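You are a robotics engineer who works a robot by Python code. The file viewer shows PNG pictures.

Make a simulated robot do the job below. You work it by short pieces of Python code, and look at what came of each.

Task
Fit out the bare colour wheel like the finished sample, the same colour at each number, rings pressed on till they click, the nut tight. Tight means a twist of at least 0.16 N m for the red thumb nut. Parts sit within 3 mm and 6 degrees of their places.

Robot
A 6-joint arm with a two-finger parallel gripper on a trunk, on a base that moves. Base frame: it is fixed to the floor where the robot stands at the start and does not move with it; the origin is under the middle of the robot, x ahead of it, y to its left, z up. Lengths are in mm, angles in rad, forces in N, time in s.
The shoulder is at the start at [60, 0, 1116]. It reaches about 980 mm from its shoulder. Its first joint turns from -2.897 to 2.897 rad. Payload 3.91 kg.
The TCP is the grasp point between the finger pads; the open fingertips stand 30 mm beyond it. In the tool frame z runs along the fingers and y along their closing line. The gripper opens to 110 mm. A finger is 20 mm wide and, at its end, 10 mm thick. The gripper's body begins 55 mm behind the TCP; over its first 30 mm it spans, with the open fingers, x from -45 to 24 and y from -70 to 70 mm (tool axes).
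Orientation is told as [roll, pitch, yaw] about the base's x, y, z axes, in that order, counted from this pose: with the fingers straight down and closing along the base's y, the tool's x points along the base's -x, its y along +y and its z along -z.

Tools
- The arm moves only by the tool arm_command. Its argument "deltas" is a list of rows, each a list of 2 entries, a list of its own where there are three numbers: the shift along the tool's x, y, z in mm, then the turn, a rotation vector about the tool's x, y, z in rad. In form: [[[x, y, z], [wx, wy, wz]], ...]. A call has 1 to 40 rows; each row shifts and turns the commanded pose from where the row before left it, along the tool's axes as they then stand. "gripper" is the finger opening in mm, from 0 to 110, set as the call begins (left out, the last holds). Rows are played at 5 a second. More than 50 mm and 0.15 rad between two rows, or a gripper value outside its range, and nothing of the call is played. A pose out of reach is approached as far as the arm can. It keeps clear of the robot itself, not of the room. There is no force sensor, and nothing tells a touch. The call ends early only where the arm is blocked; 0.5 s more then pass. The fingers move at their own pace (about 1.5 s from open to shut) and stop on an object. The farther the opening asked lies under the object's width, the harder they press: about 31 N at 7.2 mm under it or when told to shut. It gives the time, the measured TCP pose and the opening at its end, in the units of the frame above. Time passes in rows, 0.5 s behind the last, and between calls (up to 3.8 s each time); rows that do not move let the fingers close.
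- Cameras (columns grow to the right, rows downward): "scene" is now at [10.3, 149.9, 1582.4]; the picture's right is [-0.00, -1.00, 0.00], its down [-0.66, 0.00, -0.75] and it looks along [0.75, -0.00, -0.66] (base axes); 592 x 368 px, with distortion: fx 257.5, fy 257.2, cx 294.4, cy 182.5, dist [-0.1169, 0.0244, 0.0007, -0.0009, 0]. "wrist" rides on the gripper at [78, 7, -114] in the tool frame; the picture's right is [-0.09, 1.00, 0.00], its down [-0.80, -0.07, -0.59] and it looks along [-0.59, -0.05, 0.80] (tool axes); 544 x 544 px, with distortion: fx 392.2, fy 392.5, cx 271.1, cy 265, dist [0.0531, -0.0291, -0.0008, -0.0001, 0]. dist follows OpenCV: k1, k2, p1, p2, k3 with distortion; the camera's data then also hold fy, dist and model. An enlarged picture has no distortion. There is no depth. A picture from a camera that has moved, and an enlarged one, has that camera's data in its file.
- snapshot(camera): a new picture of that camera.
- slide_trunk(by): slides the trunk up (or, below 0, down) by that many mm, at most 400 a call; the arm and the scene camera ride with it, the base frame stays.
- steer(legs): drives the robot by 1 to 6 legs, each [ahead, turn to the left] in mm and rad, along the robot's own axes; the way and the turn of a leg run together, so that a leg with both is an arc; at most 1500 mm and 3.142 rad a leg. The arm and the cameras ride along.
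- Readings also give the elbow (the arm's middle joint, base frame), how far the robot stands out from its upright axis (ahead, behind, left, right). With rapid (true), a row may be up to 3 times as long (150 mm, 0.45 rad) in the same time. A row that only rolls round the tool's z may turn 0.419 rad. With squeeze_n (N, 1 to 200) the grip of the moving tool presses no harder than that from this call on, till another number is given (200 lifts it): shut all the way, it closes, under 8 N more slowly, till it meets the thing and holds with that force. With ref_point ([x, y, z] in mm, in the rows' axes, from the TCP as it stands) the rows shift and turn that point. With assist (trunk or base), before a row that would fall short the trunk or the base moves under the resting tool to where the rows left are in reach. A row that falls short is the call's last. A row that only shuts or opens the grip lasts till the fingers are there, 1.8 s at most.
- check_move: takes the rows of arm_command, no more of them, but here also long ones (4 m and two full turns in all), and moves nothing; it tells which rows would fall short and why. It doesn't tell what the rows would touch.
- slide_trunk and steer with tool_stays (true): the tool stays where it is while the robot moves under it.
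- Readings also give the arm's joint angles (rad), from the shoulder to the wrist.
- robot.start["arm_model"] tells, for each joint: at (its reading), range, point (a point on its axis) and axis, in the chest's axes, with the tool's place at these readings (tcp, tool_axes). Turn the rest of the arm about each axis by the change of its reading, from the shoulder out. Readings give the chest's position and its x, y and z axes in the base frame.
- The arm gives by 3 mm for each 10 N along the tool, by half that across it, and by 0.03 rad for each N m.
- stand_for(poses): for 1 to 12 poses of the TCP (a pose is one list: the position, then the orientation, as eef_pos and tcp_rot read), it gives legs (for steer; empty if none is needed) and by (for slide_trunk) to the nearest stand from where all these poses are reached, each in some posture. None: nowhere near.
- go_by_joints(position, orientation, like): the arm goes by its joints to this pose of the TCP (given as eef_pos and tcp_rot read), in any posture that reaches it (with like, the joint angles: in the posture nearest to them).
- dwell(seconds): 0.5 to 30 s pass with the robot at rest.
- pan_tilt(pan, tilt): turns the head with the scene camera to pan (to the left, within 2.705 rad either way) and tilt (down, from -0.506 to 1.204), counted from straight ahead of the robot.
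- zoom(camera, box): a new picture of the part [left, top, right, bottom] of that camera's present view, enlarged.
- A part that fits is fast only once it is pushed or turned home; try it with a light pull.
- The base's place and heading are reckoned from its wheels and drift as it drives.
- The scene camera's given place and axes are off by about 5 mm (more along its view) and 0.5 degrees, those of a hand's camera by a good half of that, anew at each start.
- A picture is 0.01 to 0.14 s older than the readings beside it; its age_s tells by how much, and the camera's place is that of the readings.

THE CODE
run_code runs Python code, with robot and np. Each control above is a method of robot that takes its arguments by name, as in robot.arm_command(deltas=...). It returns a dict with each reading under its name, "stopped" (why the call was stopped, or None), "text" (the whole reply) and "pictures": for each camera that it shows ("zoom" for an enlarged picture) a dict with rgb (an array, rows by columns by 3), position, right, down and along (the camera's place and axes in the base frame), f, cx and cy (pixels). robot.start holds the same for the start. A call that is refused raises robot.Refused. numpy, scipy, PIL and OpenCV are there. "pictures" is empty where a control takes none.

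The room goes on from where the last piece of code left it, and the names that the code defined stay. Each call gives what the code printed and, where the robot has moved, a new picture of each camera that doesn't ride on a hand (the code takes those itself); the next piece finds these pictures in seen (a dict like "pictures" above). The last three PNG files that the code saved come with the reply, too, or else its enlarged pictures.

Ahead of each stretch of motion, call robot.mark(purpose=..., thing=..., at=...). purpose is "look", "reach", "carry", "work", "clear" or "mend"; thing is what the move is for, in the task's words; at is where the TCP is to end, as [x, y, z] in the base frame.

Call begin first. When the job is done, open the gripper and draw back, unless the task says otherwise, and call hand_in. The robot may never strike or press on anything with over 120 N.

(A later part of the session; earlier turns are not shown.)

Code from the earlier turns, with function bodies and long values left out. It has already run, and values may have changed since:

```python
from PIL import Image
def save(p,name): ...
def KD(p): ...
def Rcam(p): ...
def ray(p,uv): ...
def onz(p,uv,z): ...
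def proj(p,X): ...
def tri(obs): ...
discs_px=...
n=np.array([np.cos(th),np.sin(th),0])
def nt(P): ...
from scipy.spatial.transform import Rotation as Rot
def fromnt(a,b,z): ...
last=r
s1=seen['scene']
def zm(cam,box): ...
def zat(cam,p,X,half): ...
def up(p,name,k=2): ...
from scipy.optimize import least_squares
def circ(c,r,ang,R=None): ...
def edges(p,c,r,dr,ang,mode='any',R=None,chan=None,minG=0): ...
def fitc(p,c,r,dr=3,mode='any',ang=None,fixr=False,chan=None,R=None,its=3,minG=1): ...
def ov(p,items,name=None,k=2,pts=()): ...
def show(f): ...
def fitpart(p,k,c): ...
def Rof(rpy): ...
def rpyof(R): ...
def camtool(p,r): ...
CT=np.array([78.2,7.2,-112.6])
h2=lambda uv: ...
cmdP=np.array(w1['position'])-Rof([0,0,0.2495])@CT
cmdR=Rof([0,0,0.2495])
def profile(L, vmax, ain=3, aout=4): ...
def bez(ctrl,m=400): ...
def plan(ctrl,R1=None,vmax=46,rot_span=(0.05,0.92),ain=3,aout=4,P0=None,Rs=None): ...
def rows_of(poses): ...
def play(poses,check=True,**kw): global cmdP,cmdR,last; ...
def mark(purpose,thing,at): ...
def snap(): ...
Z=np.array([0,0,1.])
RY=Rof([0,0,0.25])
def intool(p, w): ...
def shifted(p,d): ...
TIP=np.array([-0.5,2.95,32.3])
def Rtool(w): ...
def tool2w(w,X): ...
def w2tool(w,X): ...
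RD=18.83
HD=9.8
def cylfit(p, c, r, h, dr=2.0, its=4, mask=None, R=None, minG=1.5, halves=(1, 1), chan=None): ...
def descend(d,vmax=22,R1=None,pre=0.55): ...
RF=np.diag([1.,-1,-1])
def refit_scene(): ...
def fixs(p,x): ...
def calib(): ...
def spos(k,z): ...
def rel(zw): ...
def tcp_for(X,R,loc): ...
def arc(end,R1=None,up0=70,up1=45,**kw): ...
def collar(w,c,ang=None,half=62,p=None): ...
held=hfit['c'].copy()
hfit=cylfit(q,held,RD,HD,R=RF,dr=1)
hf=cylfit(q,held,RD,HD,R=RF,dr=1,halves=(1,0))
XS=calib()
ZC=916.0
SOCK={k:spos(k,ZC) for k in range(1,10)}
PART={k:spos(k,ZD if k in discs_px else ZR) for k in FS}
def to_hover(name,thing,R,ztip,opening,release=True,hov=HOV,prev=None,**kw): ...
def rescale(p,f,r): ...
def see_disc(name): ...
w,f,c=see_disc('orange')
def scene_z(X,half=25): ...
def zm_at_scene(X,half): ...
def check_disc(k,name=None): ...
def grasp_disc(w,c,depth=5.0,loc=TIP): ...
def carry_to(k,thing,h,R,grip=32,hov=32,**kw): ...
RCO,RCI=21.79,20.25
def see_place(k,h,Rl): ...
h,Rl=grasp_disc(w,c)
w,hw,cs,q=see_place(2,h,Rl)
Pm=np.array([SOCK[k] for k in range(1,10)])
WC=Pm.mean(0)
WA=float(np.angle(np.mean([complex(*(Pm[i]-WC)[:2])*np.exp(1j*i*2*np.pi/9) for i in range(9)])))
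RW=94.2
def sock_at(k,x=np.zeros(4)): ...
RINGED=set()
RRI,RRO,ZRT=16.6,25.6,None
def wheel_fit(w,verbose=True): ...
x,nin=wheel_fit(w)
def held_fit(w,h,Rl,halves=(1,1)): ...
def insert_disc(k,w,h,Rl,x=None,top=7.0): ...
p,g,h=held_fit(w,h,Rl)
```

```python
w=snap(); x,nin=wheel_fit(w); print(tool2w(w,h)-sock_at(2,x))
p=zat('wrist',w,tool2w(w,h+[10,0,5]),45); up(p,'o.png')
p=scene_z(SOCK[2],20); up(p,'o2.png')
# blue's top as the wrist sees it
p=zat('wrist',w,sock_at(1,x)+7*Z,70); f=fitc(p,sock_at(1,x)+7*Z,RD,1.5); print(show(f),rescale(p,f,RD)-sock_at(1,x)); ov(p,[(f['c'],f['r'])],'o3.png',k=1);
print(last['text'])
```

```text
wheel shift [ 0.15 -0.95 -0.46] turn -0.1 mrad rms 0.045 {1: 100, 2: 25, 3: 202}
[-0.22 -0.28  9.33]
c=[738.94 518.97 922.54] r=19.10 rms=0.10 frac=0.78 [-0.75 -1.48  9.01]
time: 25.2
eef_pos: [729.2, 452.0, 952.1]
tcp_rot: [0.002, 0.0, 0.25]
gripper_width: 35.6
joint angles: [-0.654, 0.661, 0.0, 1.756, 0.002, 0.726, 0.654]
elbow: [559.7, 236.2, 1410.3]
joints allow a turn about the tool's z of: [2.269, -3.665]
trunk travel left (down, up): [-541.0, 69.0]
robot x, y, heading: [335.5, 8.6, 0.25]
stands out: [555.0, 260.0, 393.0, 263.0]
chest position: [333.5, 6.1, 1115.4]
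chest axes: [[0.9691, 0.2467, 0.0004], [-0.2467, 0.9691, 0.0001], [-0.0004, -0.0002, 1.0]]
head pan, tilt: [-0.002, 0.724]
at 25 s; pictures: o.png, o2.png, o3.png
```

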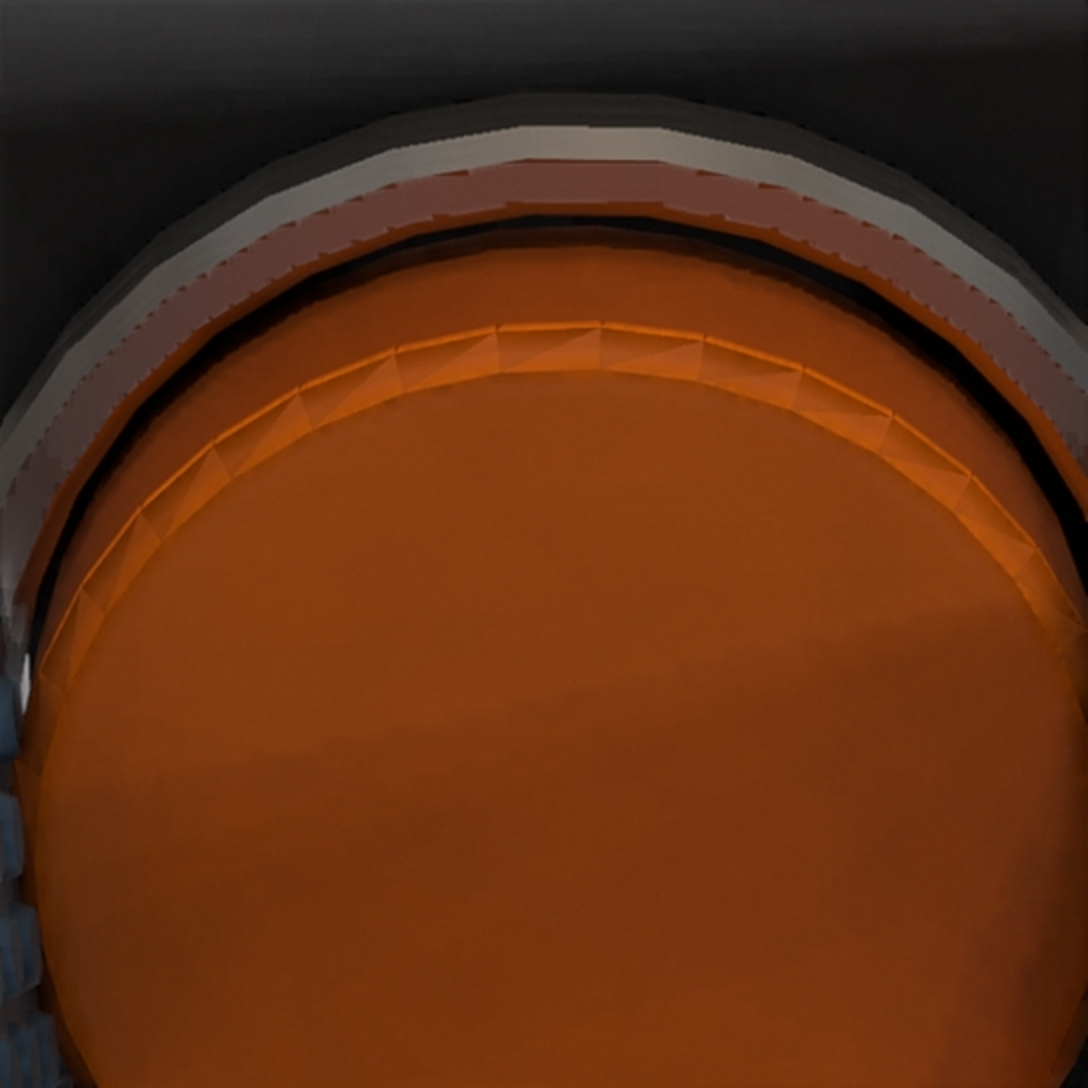

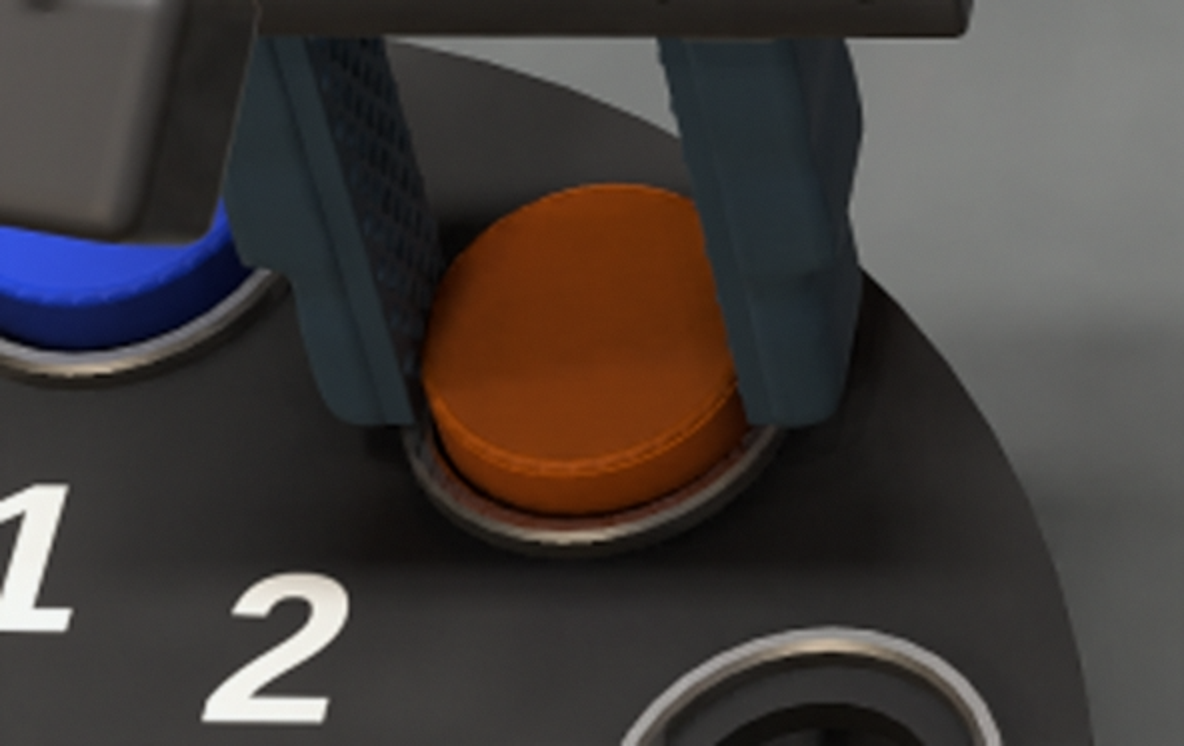

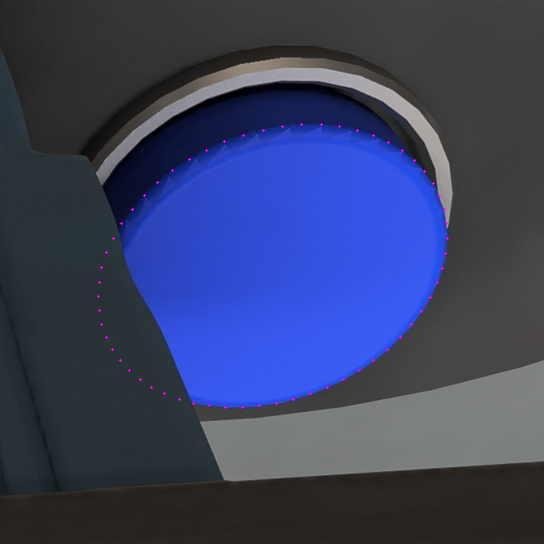

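```python
def disc6(q,c,R,r=RD,h=HD,fixz=False):
    # pose of a disc with its tilt about the closing line
    c=np.array(c,float); o=np.array(q['position']); th_=0.
    def Rm(th_): return Rot.from_rotvec([0,th_,0]).as_matrix()@R
    x=np.r_[c,0.]
    for dr in (1.0,0.6,0.5):
        R_=Rm(x[3]); v=R_.T@(o-x[:3]); a0=np.arctan2(v[1],v[0]); a=np.linspace(-1.25,1.25,60); D=[];Hh=[];Gp=[]
        for gi,(hh,an,mode) in enumerate(((0,a0+np.pi+a,'any'),(0,a0+a,'down'),(h,a0+a,'any'))):
            Q,g=edges(q,x[:3]-hh*R_[:,2],r,dr,an,mode,R_,None,1.5); D+=list(Q-o);Hh+=[hh]*len(Q);Gp+=[gi]*len(Q)
        D=np.array(D);Hh=np.array(Hh);Gp=np.array(Gp)
        def res(x):
            ax=Rm(x[3])[:,2]; C=x[:3]-Hh[:,None]*ax
            Q=o+D*(((C-o)@ax)/(D@ax))[:,None]; return np.linalg.norm(Q-C,axis=1)-r
        for sc in (0.3,0.1): x=least_squares(res,x,loss='cauchy',f_scale=sc,x_scale=[1,1,1,0.03]).x
    e=res(x); print('c',x[:3],'tilt deg %.2f'%np.degrees(x[3]),[ (round(float(np.median(e[Gp==i])),2),round(float(np.median(np.abs(e[Gp==i]))),2)) for i in range(3)])
    return x,Rm(x[3])
xb,Rb=disc6(intool(g['p'],w) if False else hfit['p'],held,RF)
p=zat('wrist',w,tool2w(w,h+[0,0,5]),80); q=intool(p,w); xo,Ro=disc6(q,h,RF)
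ov(q,[(xo[:3],RD,Ro),(xo[:3]-HD*Ro[:,2],RD,Ro)],'o.png');
print('bottom centre - socket',tool2w(w,xo[:3]-HD*Ro[:,2])-sock_at(2,x))
```

```text
c [ 0.16  2.95 27.19] tilt deg -0.77 [(-0.0, 0.03), (0.02, 0.02), (-0.01, 0.03)]
c [ 1.16  3.16 24.54] tilt deg -1.75 [(-0.02, 0.07), (-0.02, 0.06), (0.14, 0.18)]
bottom centre - socket [-1.9  -0.47  2.4 ]
at 25 s; pictures: o.png
```

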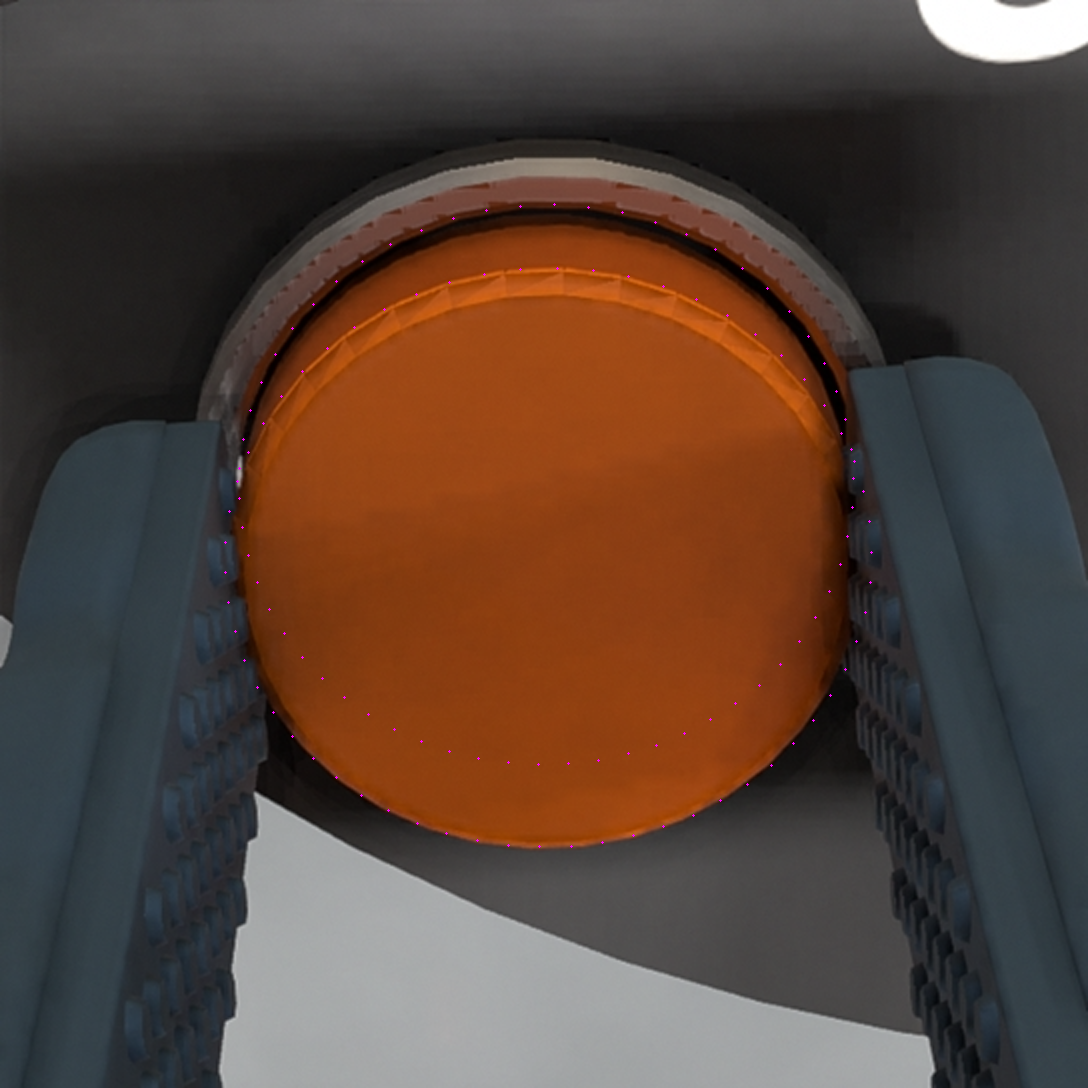

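```python
for t0 in (-7,7):
    Rt_=Rot.from_rotvec([0,np.radians(t0),0]).as_matrix()@RF
    xo,Ro=disc6(q,h+[-0.3,0,0],Rt_); print(t0,Ro[:,2])
    bc=xo[:3]-10.9*Ro[:,2]
    print(' top',tool2w(w,xo[:3])-sock_at(2,x),'bottom',tool2w(w,bc)-sock_at(2,x),'far edge',tool2w(w,bc-18.9*Ro[:,0])-sock_at(2,x),'near',tool2w(w,bc+18.9*Ro[:,0])-sock_at(2,x))
    ov(q,[(xo[:3],RD,Ro),(xo[:3]-HD*Ro[:,2],RD,Ro)],'o%d.png'%(t0>0));
```

```text
c [ 0.27  2.94 26.23] tilt deg 3.71 [(0.0, 0.03), (-0.03, 0.04), (0.04, 0.15)]
-7 [ 0.06  0.   -1.  ]
 top [-1.28 -0.55 10.5 ] bottom [-0.68 -0.38 -0.38] far edge [17.61  4.26  0.7 ] near [-18.97  -5.03  -1.46]
c [ 1.86  2.98 22.39] tilt deg -4.04 [(-0.04, 0.13), (-0.02, 0.11), (0.01, 0.07)]
7 [-0.05  0.   -1.  ]
 top [-2.82 -0.92 14.34] bottom [-3.37 -1.04  3.45] far edge [14.92  3.61  2.48] near [-21.66  -5.69   4.43]
at 25 s; pictures: o0.png, o1.png
```

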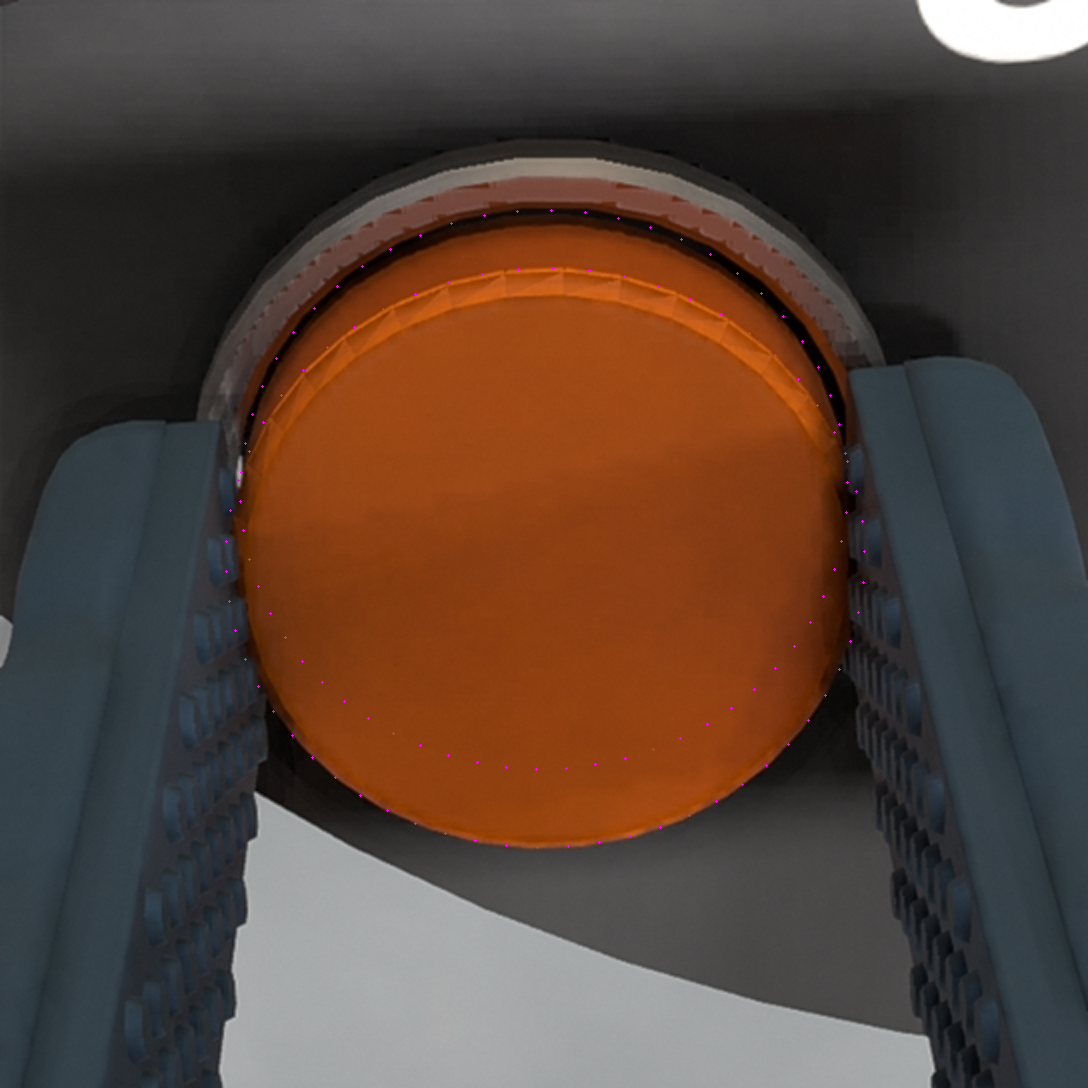

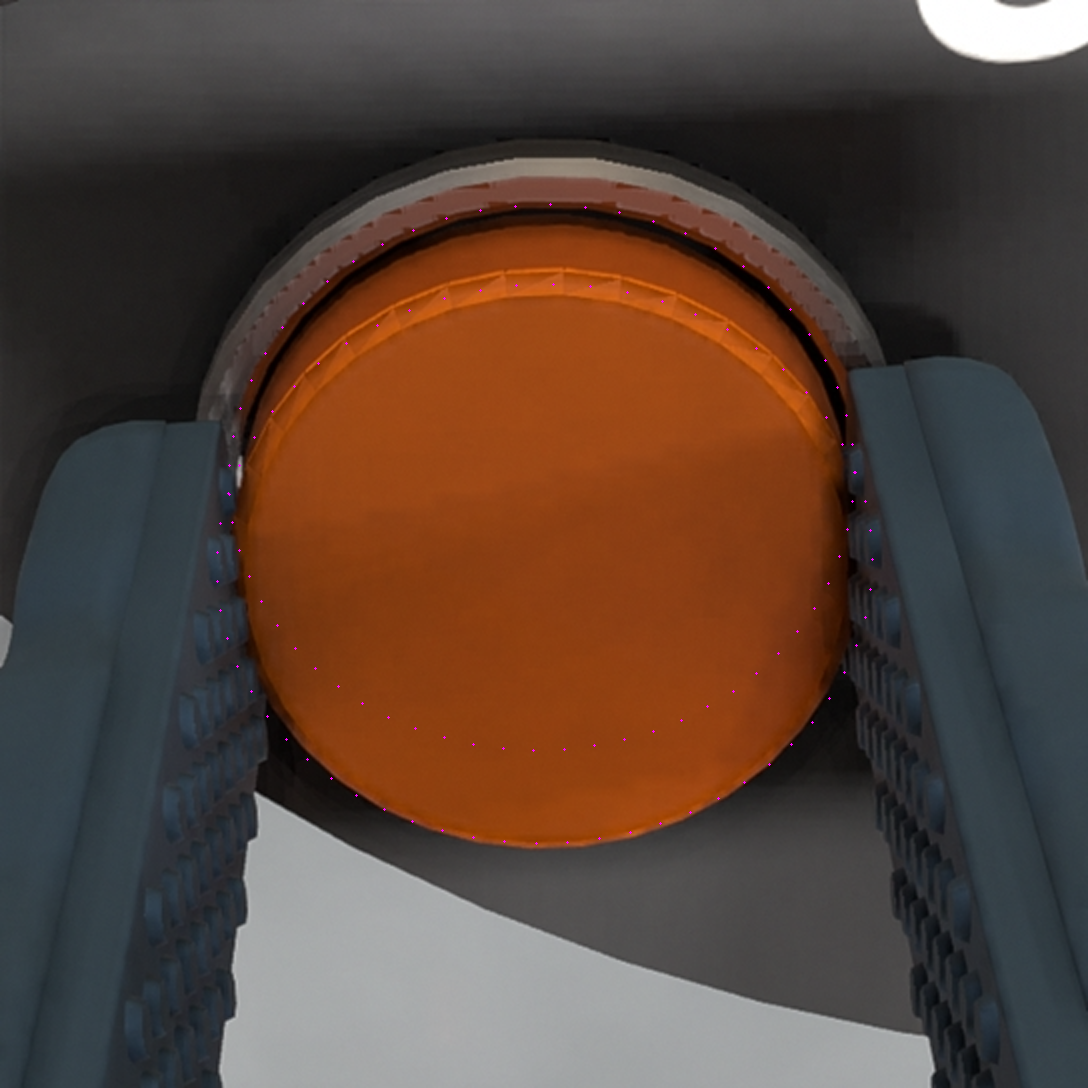

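```python
def disc_top(q,c,R,r=RD,zfix=None):
    c=np.array(c,float); o=np.array(q['position'])
    def Rm(th_): return Rot.from_rotvec([0,th_,0]).as_matrix()@R
    x=np.r_[c,0.]
    for dr in (1.0,0.6,0.5):
        R_=Rm(x[3]); v=R_.T@(o-x[:3]); a0=np.arctan2(v[1],v[0]); a=np.linspace(-1.35,1.35,70); D=[];Gp=[]
        for gi,(an,mode) in enumerate(((a0+np.pi+a,'any'),(a0+a,'down'))):
            Q,g=edges(q,x[:3],r,dr,an,mode,R_,None,1.0); D+=list(Q-o);Gp+=[gi]*len(Q)
        D=np.array(D);Gp=np.array(Gp)
        def res(x):
            ax=Rm(x[3])[:,2]; C=x[:3]
            Q=o+D*(((C-o)@ax)/(D@ax))[:,None]; return np.r_[np.linalg.norm(Q-C,axis=1)-r,[0 if zfix is None else (x[2]-zfix)*0.02]*200]
        for sc in (0.3,0.08): x=least_squares(res,x,loss='cauchy',f_scale=sc,x_scale=[1,1,1,0.03]).x
    e=res(x)[:len(Gp)]; print('c',x[:3],'tilt deg %.2f'%np.degrees(x[3]),[round(float(np.median(np.abs(e[Gp==i]))),3) for i in range(2)])
    return x,Rm(x[3])
disc_top(hfit['p'],held,RF); disc_top(hf['p'],held,RF)
disc_top(g['p'],h,RF)
xo,Ro=disc_top(q,h,RF); xo,Ro=disc_top(q,h,RF,zfix=27.4)
bc=xo[:3]-10.9*Ro[:,2]
print(' top',tool2w(w,xo[:3])-sock_at(2,x),'bottom',tool2w(w,bc)-sock_at(2,x),'far edge',tool2w(w,bc-18.9*Ro[:,0])-sock_at(2,x),'near',tool2w(w,bc+18.9*Ro[:,0])-sock_at(2,x))
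im=ov(q,[(xo[:3],RD,Ro),(xo[:3]-HD*Ro[:,2],RD,Ro)]); Image.fromarray(np.clip(255*(im/255.)**0.55,0,255).astype(np.uint8)).save('o.png')
```

```text
c [ 0.36  2.95 26.82] tilt deg -0.40 [0.019, 0.017]
c [ 0.41  2.96 26.82] tilt deg -0.84 [0.021, 0.018]
c [-0.62  2.95 27.23] tilt deg -0.38 [0.02, 0.019]
c [-0.11  2.95 26.94] tilt deg -4.08 [0.023, 0.019]
c [-0.17  2.95 27.06] tilt deg -4.21 [0.021, 0.02]
 top [-0.85 -0.44  9.67] bottom [-0.08 -0.22 -1.2 ] far edge [18.19  4.42  0.19] near [-18.35  -4.86  -2.58]
at 25 s; pictures: o.png
```

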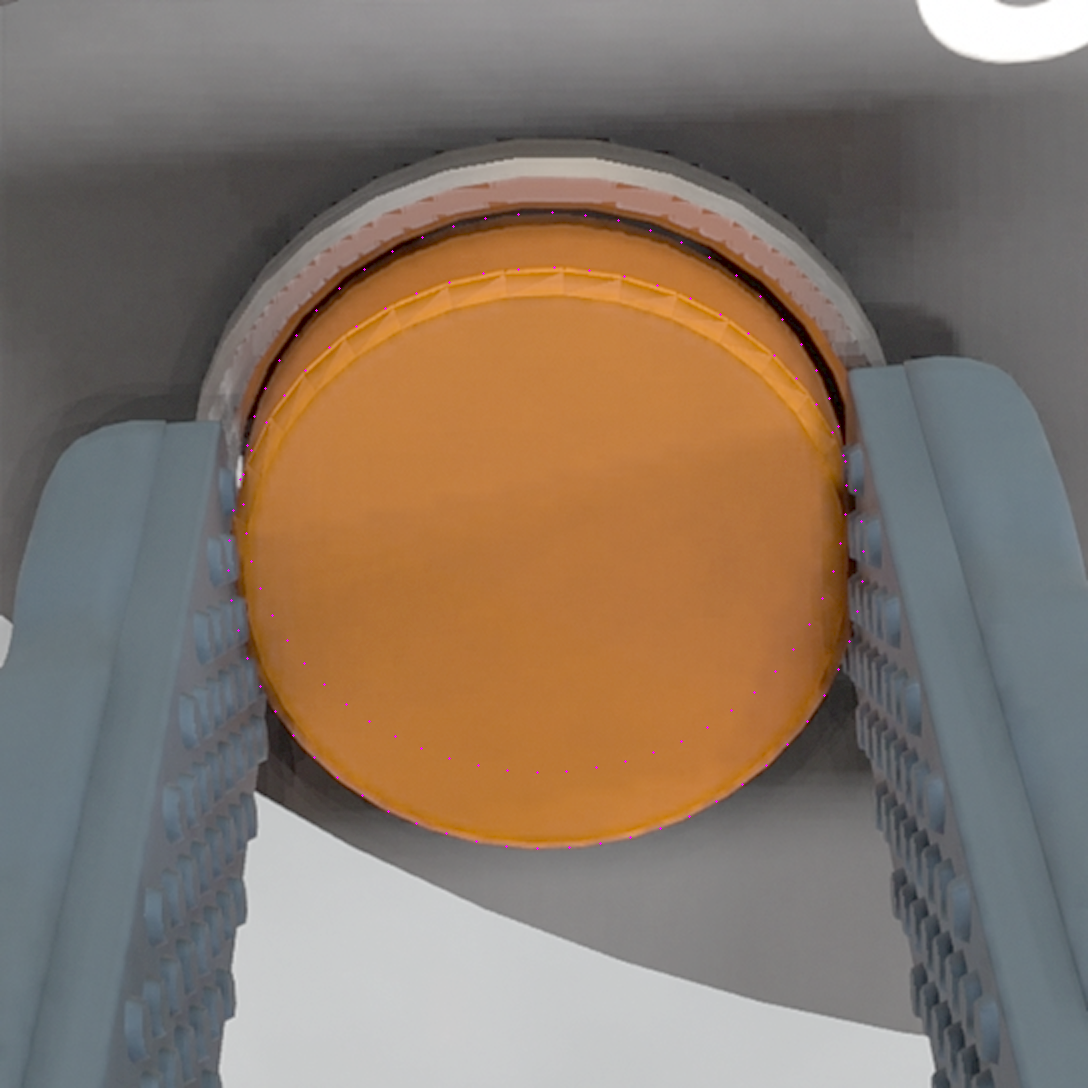

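```python
ks=19.02/RD; RD=19.02; HD*=ks; TIP=CT+(TIP-CT)*ks; h=CT+(h-CT)*ks; ZD=866.0; ZT=ZD-10.9; ZR=ZT+15; print(TIP,h)
xo,Ro=disc_top(q,h,Ro); bc=xo[:3]-11*Ro[:,2]
e=tool2w(w,bc)-sock_at(2,x); print('bottom',e,'top',tool2w(w,xo[:3])-sock_at(2,x))
d=-np.r_[e[:2],0]-0.3*n
mark('mend','orange disc',cmdP+d)
play([(cmdP+d+2.2*Z,cmdR),(cmdP+d+2.2*Z,cmdR),(cmdP+d+0.4*Z,cmdR)])
w=snap(); x,nin=wheel_fit(w); p=zat('wrist',w,tool2w(w,h+[0,0,5]),80); q=intool(p,w)
xo,Ro=disc_top(q,h,Rot.from_rotvec([0,-0.03,0]).as_matrix()@RF); print(Ro[:,2],'top',tool2w(w,xo[:3])-sock_at(2,x)); ov(q,[(xo[:3],RD,Ro)],'o.png');
```

```text
[-1.29  2.91 33.76] [-1.61  2.91 28.82]
c [-0.11  2.95 26.94] tilt deg 0.13 [0.023, 0.019]
bottom [-0.16 -0.24 -1.18] top [-0.91 -0.45  9.79]
t=26.0 rows=3 pos=[729.2 451.9 952.1] err=[-1.73  0.02  2.83] rerr(mrad)=[ 1.69  1.46 -2.  ] w=35.6 
wheel shift [ 0.2  -0.98 -0.32] turn -0.2 mrad rms 0.050 {1: 99, 2: 26, 3: 202}
c [-0.13  2.97 26.89] tilt deg -1.77 [0.023, 0.018]
[ 0.06  0.   -1.  ] top [-0.97 -0.51  9.7 ]
at 26 s; pictures: scene, o.png
```

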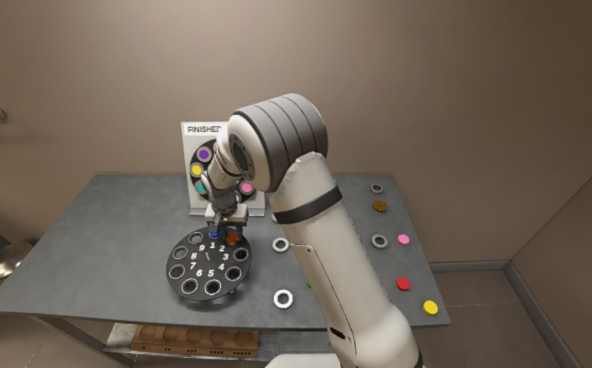

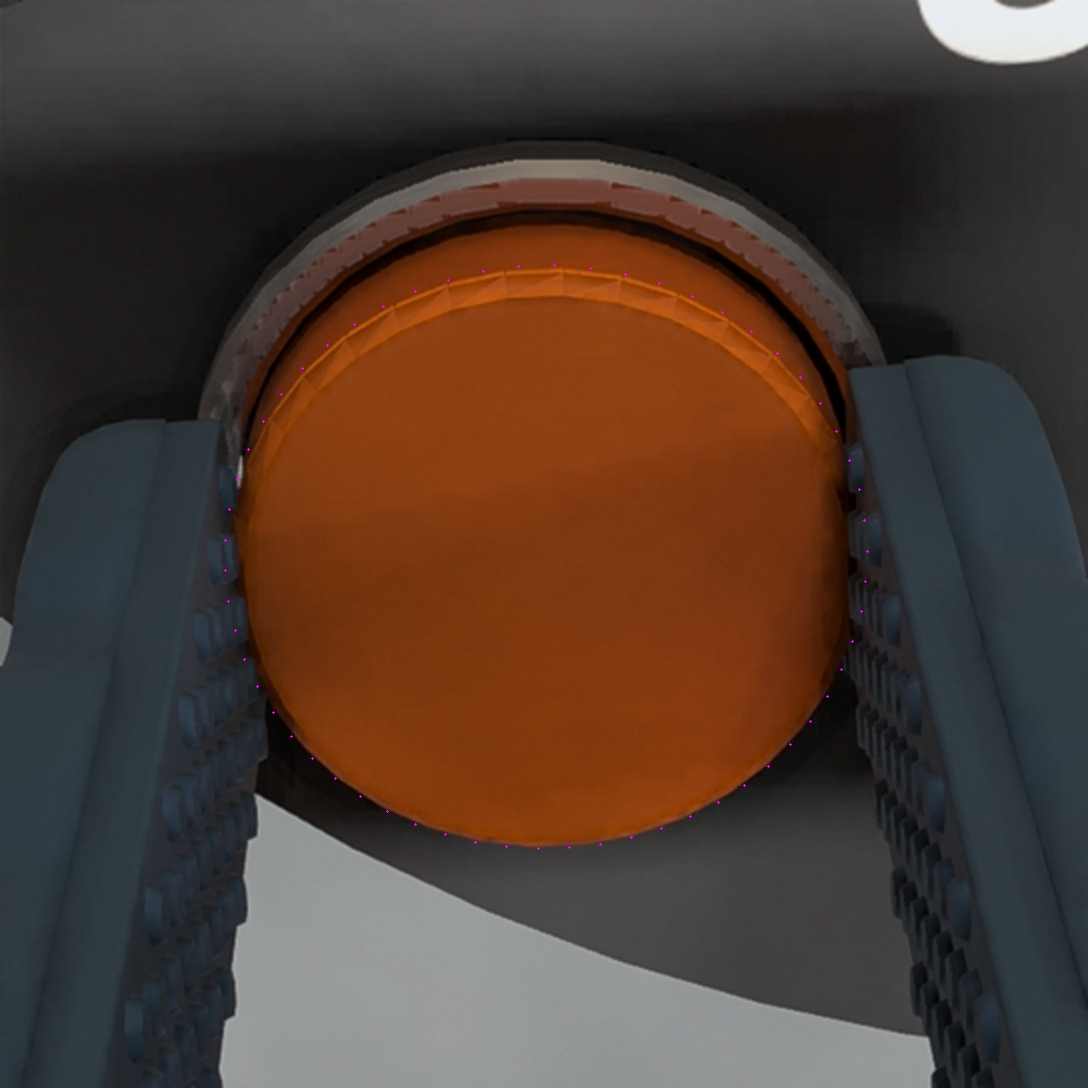

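```python
xo,Ro=disc_top(q,h,Ro,r=RD); bc=xo[:3]-11*Ro[:,2]
e=tool2w(w,bc)-sock_at(2,x); print('bottom',e,'top',tool2w(w,xo[:3])-sock_at(2,x))
d=-np.r_[e[:2],0]-0.45*n; print(d); assert 0.6<np.linalg.norm(d)<1.6
mark('mend','orange disc',cmdP+d)
play([(cmdP+d*0.7+3.2*Z,cmdR),(cmdP+d+2.4*Z,cmdR),(cmdP+d,cmdR)])
w=snap(); x,nin=wheel_fit(w); p=zat('wrist',w,tool2w(w,h+[0,0,5]),80); q=intool(p,w)
xo,Ro=disc_top(q,h,Rot.from_rotvec([0,-0.03,0]).as_matrix()@RF,r=RD); print(Ro[:,2],'top',tool2w(w,xo[:3])-sock_at(2,x)); ov(q,[(xo[:3],RD,Ro)],'o.png');
```

```text
c [-0.92  2.93 28.3 ] tilt deg -0.00 [0.023, 0.018]
bottom [ 0.45 -0.16 -2.69] top [-0.19 -0.35  8.29]
[-0.89  0.05 -0.  ]
t=26.9 rows=3 pos=[729.9 453.1 950.5] err=[-0.15  1.17  1.23] rerr(mrad)=[-0.25  0.97 -2.  ] w=35.6 
wheel shift [-1.06  0.81 -0.71] turn 1.6 mrad rms 0.055 {1: 98, 2: 28, 3: 208}
c [-1.16  2.91 28.41] tilt deg -0.11 [0.02, 0.02]
[ 0.03  0.   -1.  ] top [-0.62 -0.4   7.57]
at 27 s; pictures: scene, o.png
```

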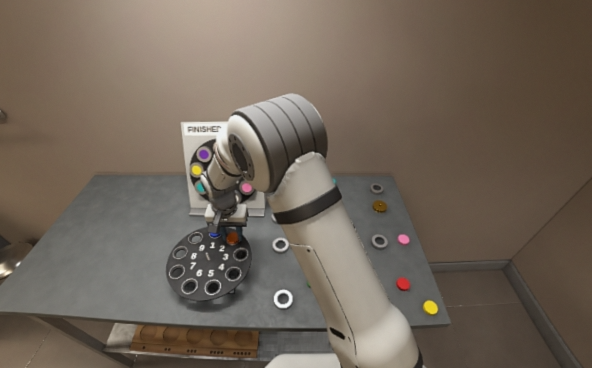

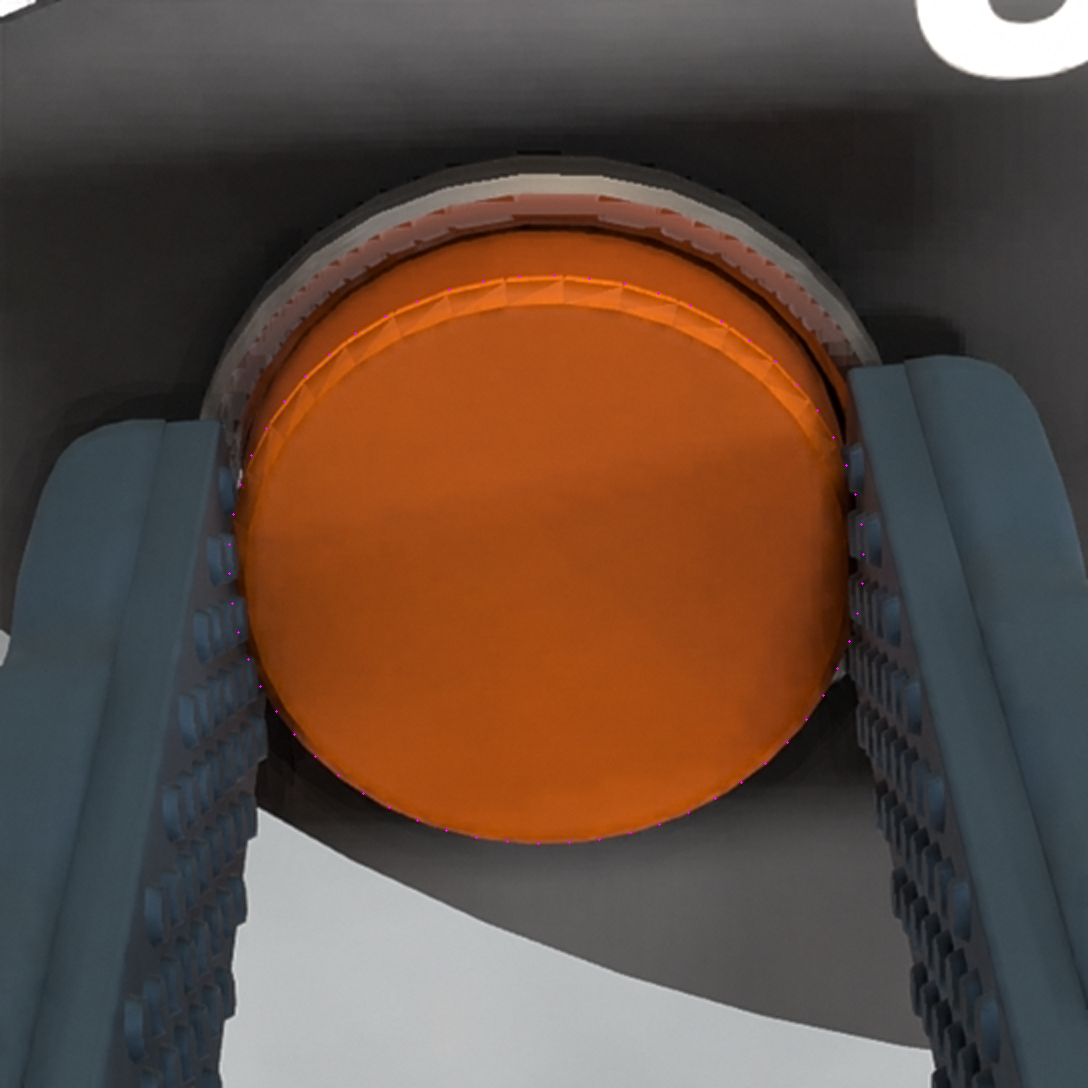

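```python
def obstacles(skip=()):
    O=[(WC[:2],4.5,ZC+25),(WC[:2],122,ZC+0.5)]
    if 'washer' in DONE: O.append((WC[:2],28,ZC+13))
    for k in range(1,10):
        if k in skip: continue
        if k in RINGED: O.append((sock_at(k)[:2],27.5,ZC+12))
        elif k in FILLED: O.append((sock_at(k)[:2],19.5,ZC+8))
    for k,X in PART.items():
        if k not in DONE and k not in skip: O.append((X[:2],28,ZT+17))
    return O
def clearance(ps,hr,low,skip=()):
    # least height over anything that the fingers or the held part pass
    pts=[(cmdP,cmdR)]+list(ps); best=99; O=obstacles(skip)
    for (a,Ra),(b,Rb) in zip(pts[:-1],pts[1:]):
        for u in (0.25,0.5,0.75,1):
            c=a+(b-a)*u+Rb@np.array([0,0,TIP[2]]); 
            for xy,r,zt in O:
                if np.linalg.norm(c[:2]-xy)<r+hr: best=min(best,c[2]-low-zt)
    return best
def arc(end,R1=None,up0=70,up1=45,**kw):
    end=np.array(end,float); zt=max(cmdP[2]+up0*0.7,end[2]+up1)
    a=cmdP.copy(); a[2]=max(cmdP[2]+up0,min(zt,cmdP[2]+2*up0)); b=end.copy(); b[2]=zt
    m=cmdP+Z*(a[2]-cmdP[2])*0.55; b2=end+Z*(zt-end[2])*0.55
    return plan([m,a,b,b2,end],R1,**kw)
DONE={'blue','orange'}; FILLED={1,2}
for k in PART: PART[k][2]=ZD if k in discs_px else ZR
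def to_hover(name,thing,R,ztip,opening,prev=None,hov=40,skip=(),**kw):
    X=PART[name]; end=tcp_for(np.r_[X[:2],ztip+hov],R,TIP)
    ps=arc(end,R,**kw); cl=clearance(ps[1:] if False else ps,0,0,skip); 
    if prev: mark('clear',prev,cmdP+30*Z); play([(cmdP,cmdR)],gripper=opening)
    mark('reach',thing,end-hov*Z)
    return play(ps,gripper=opening)
def top_fit(q,h,Rl):
    x,R=disc_top(q,h,Rl,r=RD); return x[:3],R
def grasp_disc(w,c,depth=5.0):
    d=np.r_[c[:2],c[2]-depth]-tool2w(w,TIP); print('descend',d); assert np.linalg.norm(d[:2])<8
    play(descend(d)); w=snap(); p=zat('wrist',w,c,75); q=intool(p,w); Rl=Rtool(w).T@np.eye(3)
    g=cylfit(q,w2tool(w,c),RD,HD,R=Rl,dr=3,its=5); h=rescale(q,g,RD); print('in tool',show(g),h-TIP)
    return h,Rl
def carry_to(k,thing,name,h,R,grip=32,hov=14,**kw):
    h=h.copy(); h[1]=TIP[1]
    end=tcp_for(sock_at(k)+Z*(7.0+hov),R,h); DONE.add(name)
    ps=arc(end,R,**kw); cl=clearance(ps,22,6,(k,)); print('clearance %.1f'%cl); assert cl>5
    mark('reach',thing,cmdP); r=play([(cmdP,cmdR)],gripper=grip)
    assert 33.5<r['gripper_width']<38.5
    mark('carry',thing,end-hov*Z); play(ps); return h
def see_held(k,h,Rl):
    w=snap(); x,nin=wheel_fit(w); assert nin>150 and np.abs(x[:3]).max()<4
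    p,g,h1=held_fit(w,h,Rl); q=g['p']; h2_,R2=top_fit(q,h1,Rl)
    tilt=np.degrees(np.arccos(np.clip((Rtool(w)@R2[:,2])[2],-1,1)))
    print('outline',show(g),h1,'top',h2_,'tilt %.1f'%tilt); ov(q,[(h1,RD,Rl),(h1-HD*Rl[:,2],RD,Rl)],'o.png',k=1)
    return w,x,h1,h2_,tilt
r=to_hover('green','green disc',RY,ZD-5,54,prev='orange disc',up0=50,up1=50)
check_disc(2,'o2.png')
w,f,c=see_disc('green')
```

```text
t=27.6 rows=1 pos=[728.7 452.  949.8] err=[-1.35  0.07  0.53] rerr(mrad)=[-0.25  0.97 -2.  ] w=53.9 
t=30.1 rows=10 pos=[678.6 187.2 934.2] err=[ 0.05  1.06 -0.56] rerr(mrad)=[-0.72 -1.22 -0.  ] w=53.9 
socket 2 c=[732.04 456.33 922.  ] r=19.03 rms=0.07 frac=0.94 top z if centred 922.8, side 0.38
green c=[678.54 190.4  866.  ] r=18.89 rms=0.18 frac=0.82 scaled [679.08 190.5  864.75]
at 30 s; pictures: scene, o2.png, o.png
```

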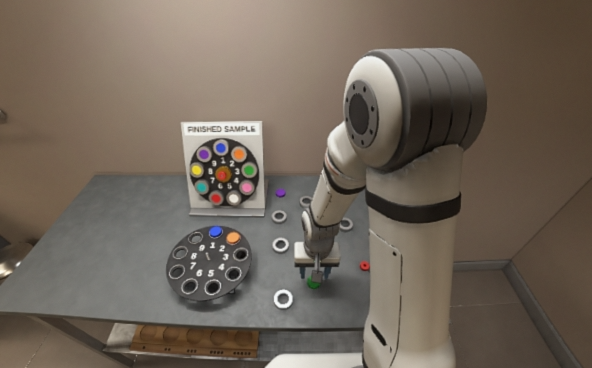

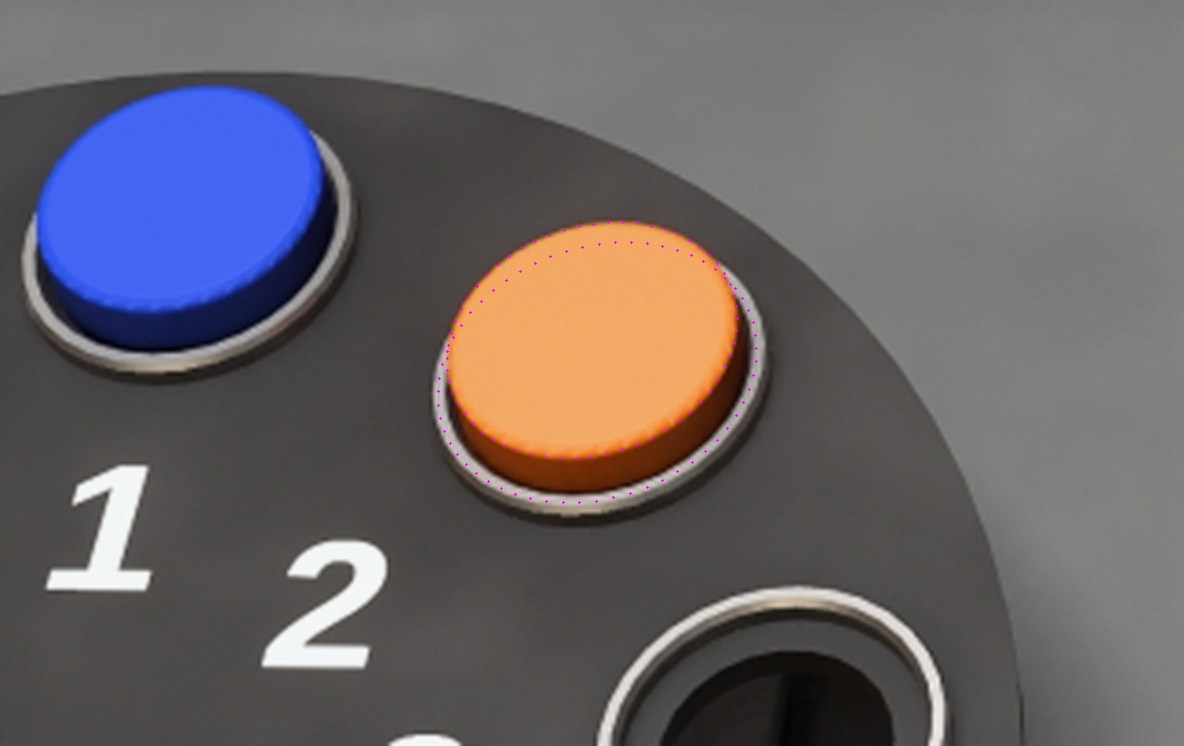

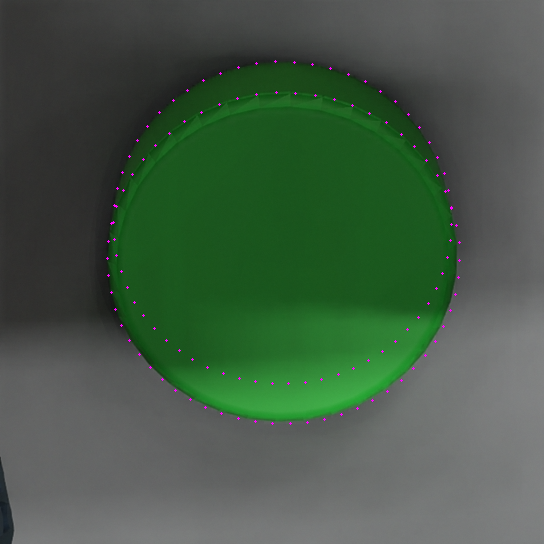

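```python
def cylfit(p,c,r,h,dr=2.0,its=4,R=None,minG=1.5,halves=(1,1),amax=1.35):
    c=np.array(c,float); Rm=np.eye(3) if R is None else R; ax=Rm[:,2]; free=sum(halves)==2; r0=r
    for it in range(its):
        v=Rm.T@(np.array(p['position'])-c); a0=np.arctan2(v[1],v[0]); a=np.linspace(-amax,amax,60); qs=[]
        for cc,an,use in ((c,a0+np.pi+a,halves[0]),(c-h*ax,a0+a,halves[1])):
            if not use: continue
            Q,g=edges(p,cc,r,dr,an,'any',R,None,minG); qs.append(((Q-cc)@Rm)[:,:2])
        q=np.vstack(qs); x=np.zeros(3); fr=free and it>0
        f=lambda x:np.r_[np.linalg.norm(q-x[:2],axis=1)-r-(x[2] if fr else 0),x[2]*0.05]
        for sc in (1.0,0.3,0.1): x=least_squares(f,x,loss='cauchy',f_scale=sc).x
        res=f(x)[:-1]; c=c+Rm@np.r_[x[:2],0]; r=r+(x[2] if fr else 0); dr=max(dr*0.6,0.6)
    inl=np.abs(res)<0.25
    return dict(c=c,r=r,rms=float(np.sqrt((res[inl]**2).mean())),frac=inl.sum()/(60*sum(halves)),p=p)
w,f,c=see_disc('green')
h,Rl=grasp_disc(w,c)
assert abs(h[0]-TIP[0])<3 and 3.5<TIP[2]-h[2]<7.5
h=carry_to(3,'green disc','green',h,RY,up1=55)
w,x,h1,h2_,tilt=see_held(3,h,Rl); print(sock_at(3,x)+7*Z-tool2w(w,h1))
```

```text
green c=[678.41 190.27 866.  ] r=18.83 rms=0.03 frac=1.00 scaled [679.19 190.42 864.19]
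descend [  0.75  -0.34 -41.1 ]
t=30.9 rows=3 pos=[678.1 186.5 893.7] err=[-1.21  0.71  0.04] rerr(mrad)=[-0.49  1.94 -2.  ] w=53.9 
in tool c=[-2.51  2.86 31.05] r=19.30 rms=0.04 frac=0.99 [-0.05  0.02 -4.79]
clearance 9.7
t=32.2 rows=1 pos=[678.3 186.6 893.6] err=[-1.01  0.81 -0.06] rerr(mrad)=[ 0.23  3.15 -0.  ] w=35.9 
t=34.6 rows=10 pos=[683.1 408.3 965.3] err=[-1.26 -0.14 -0.67] rerr(mrad)=[ 0.23  3.15 -0.  ] w=35.9 
wheel shift [ 0.33 -0.5  -0.99] turn -1.1 mrad rms 0.063 {2: 67, 3: 39, 4: 146}
c [-1.19  2.93 28.04] tilt deg 0.05 [0.029, 0.017]
outline c=[-1.78  2.88 28.97] r=19.08 rms=0.06 frac=0.95 [-1.51  2.9  28.49] top [-1.19  2.93 28.04] tilt 0.2
[ -0.22  -0.78 -15.65]
at 35 s; pictures: scene, o.png
```

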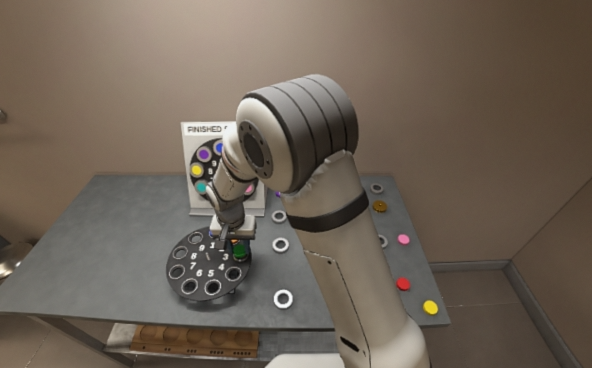

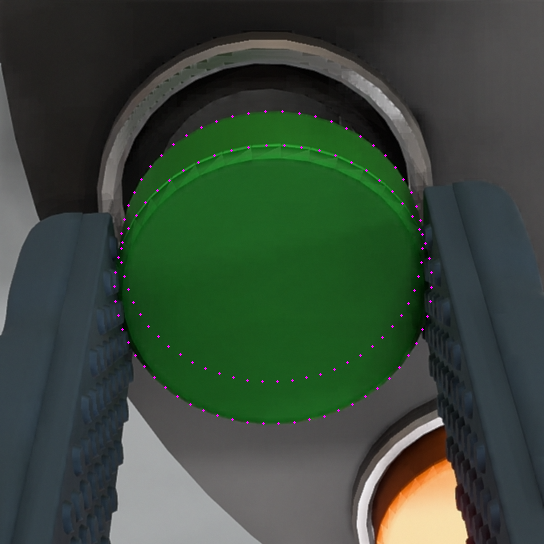

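```python
def insert_disc(k,w,x,h1,h2_,Rl,top=7.0):
    hm=(h1+h2_)/2
    d=sock_at(k,x)+top*Z-tool2w(w,hm); print('insert',d); assert np.linalg.norm(d[:2])<5 and -22<d[2]<-9
    xy=np.r_[d[:2],0]; dz=d[2]*Z
    play([(cmdP+xy*0.8+dz*0.25,cmdR),(cmdP+xy+dz*0.55,cmdR),(cmdP+xy+dz*0.85,cmdR),(cmdP+d,cmdR)])
    w=snap(); x,nin=wheel_fit(w); p=zat('wrist',w,tool2w(w,hm+[0,0,5]),80); q=intool(p,w)
    h3,R3=top_fit(q,h2_,Rl); tilt=np.degrees(np.arccos(np.clip((Rtool(w)@R3[:,2])[2],-1,1)))
    e=tool2w(w,h3)-sock_at(k,x); print('disc - socket',e,'tilt %.1f'%tilt); save(p,'o.png')
    ok=e[2]<8.6 and tilt<2.2
    if ok: FILLED.add(k)
    return ok
ok=insert_disc(3,w,x,h1,h2_,Rl); print(ok)
```

```text
insert [ -0.06  -0.75 -15.87]
t=35.7 rows=4 pos=[683.7 407.2 951.9] err=[-0.6  -0.48  1.8 ] rerr(mrad)=[ 0.23  3.15 -0.  ] w=35.9 
wheel shift [-0.81 -0.32  1.09] turn -0.6 mrad rms 0.056 {3: 41, 4: 150}
c [-1.02  2.92 27.82] tilt deg -0.25 [0.034, 0.02]
disc - socket [-0.58 -0.07  7.35] tilt 0.3
True
at 36 s; pictures: scene, o.png
```

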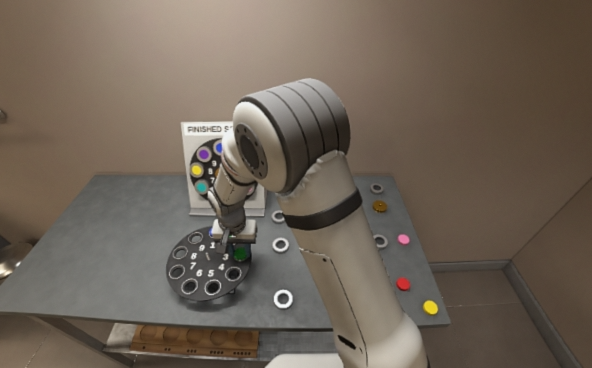

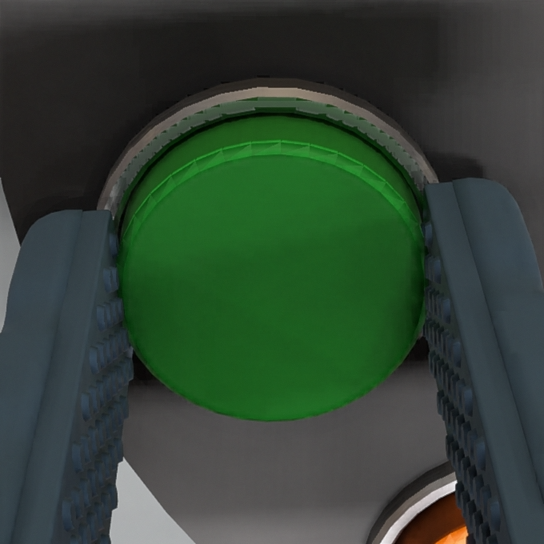

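```python
def disc_cycle(name,k,prev,Rp=None,Rs=None,depth=5.0,up=(50,50),up1=55):
    global w,x,h1,h2_,Rl,h
    Rp=RY if Rp is None else Rp; Rs=Rp if Rs is None else Rs
    thing=name+' disc'
    to_hover(name,thing,Rp,ZD-5,54,prev=prev,up0=up[0],up1=up[1])
    w,f,c=see_disc(name); assert f['frac']>0.7 and abs(c[2]-ZD)<3.5
    h,Rl=grasp_disc(w,c,depth)
    assert abs(h[0]-TIP[0])<3 and abs(h[1]-TIP[1])<3 and 3.3<TIP[2]-h[2]<7.0
    h=carry_to(k,thing,name,h,Rs,up1=up1)
    w,x,h1,h2_,tilt=see_held(k,h,Rl)
    assert tilt<1.5 and np.linalg.norm(h1-h2_)<1.3
    return insert_disc(k,w,x,h1,h2_,Rl)
print(disc_cycle('pink',4,'green disc'))
```

```text
t=36.5 rows=1 pos=[683.9 407.3 951.5] err=[-0.4  -0.38  1.4 ] rerr(mrad)=[ 0.23  3.15 -0.  ] w=53.8 
t=40.1 rows=16 pos=[897.  -82.5 936.1] err=[-1.67 -0.94  1.34] rerr(mrad)=[ 1.2  3.4 -0. ] w=53.8 
pink c=[900.42 -77.43 866.  ] r=19.13 rms=0.07 frac=0.95 scaled [899.97 -77.52 867.03]
descend [  1.93   1.03 -41.15]
t=41.1 rows=3 pos=[898.5 -81.3 893.5] err=[-2.1  -0.77 -0.12] rerr(mrad)=[ 0.23  3.15 -0.  ] w=53.8 
in tool c=[-0.67  3.08 26.99] r=18.90 rms=0.06 frac=0.95 [ 0.1   0.15 -5.85]
clearance 8.6
t=42.3 rows=1 pos=[898.7 -81.2 893.2] err=[-1.9  -0.67 -0.42] rerr(mrad)=[ 0.23  3.15 -0.  ] w=35.9 
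t=46.2 rows=17 pos=[619.7 404.7 964.2] err=[-0.51  0.53 -0.71] rerr(mrad)=[ 0.23  3.15 -0.  ] w=35.9 
wheel shift [-1.72  0.13 -0.46] turn 8.7 mrad rms 0.056 {4: 39, 5: 240}
c [-0.9   2.97 27.5 ] tilt deg -0.24 [0.037, 0.025]
outline c=[-1.21  2.93 27.91] r=19.06 rms=0.05 frac=0.86 [-1.05  2.94 27.62] top [-0.9   2.97 27.5 ] tilt 0.3
insert [  0.42  -0.7  -16.06]
t=47.2 rows=4 pos=[619.8 403.6 949.5] err=[-0.83  0.13  0.65] rerr(mrad)=[ 0.23  3.15 -0.  ] w=35.9 
wheel shift [-0.81  0.03 -0.24] turn 8.3 mrad rms 0.050 {4: 36, 5: 239}
c [-0.9   2.97 27.5 ] tilt deg -0.24 [0.052, 0.023]
disc - socket [ 0.05 -0.38  7.61] tilt 0.3
True
at 47 s; pictures: scene, o.png
```

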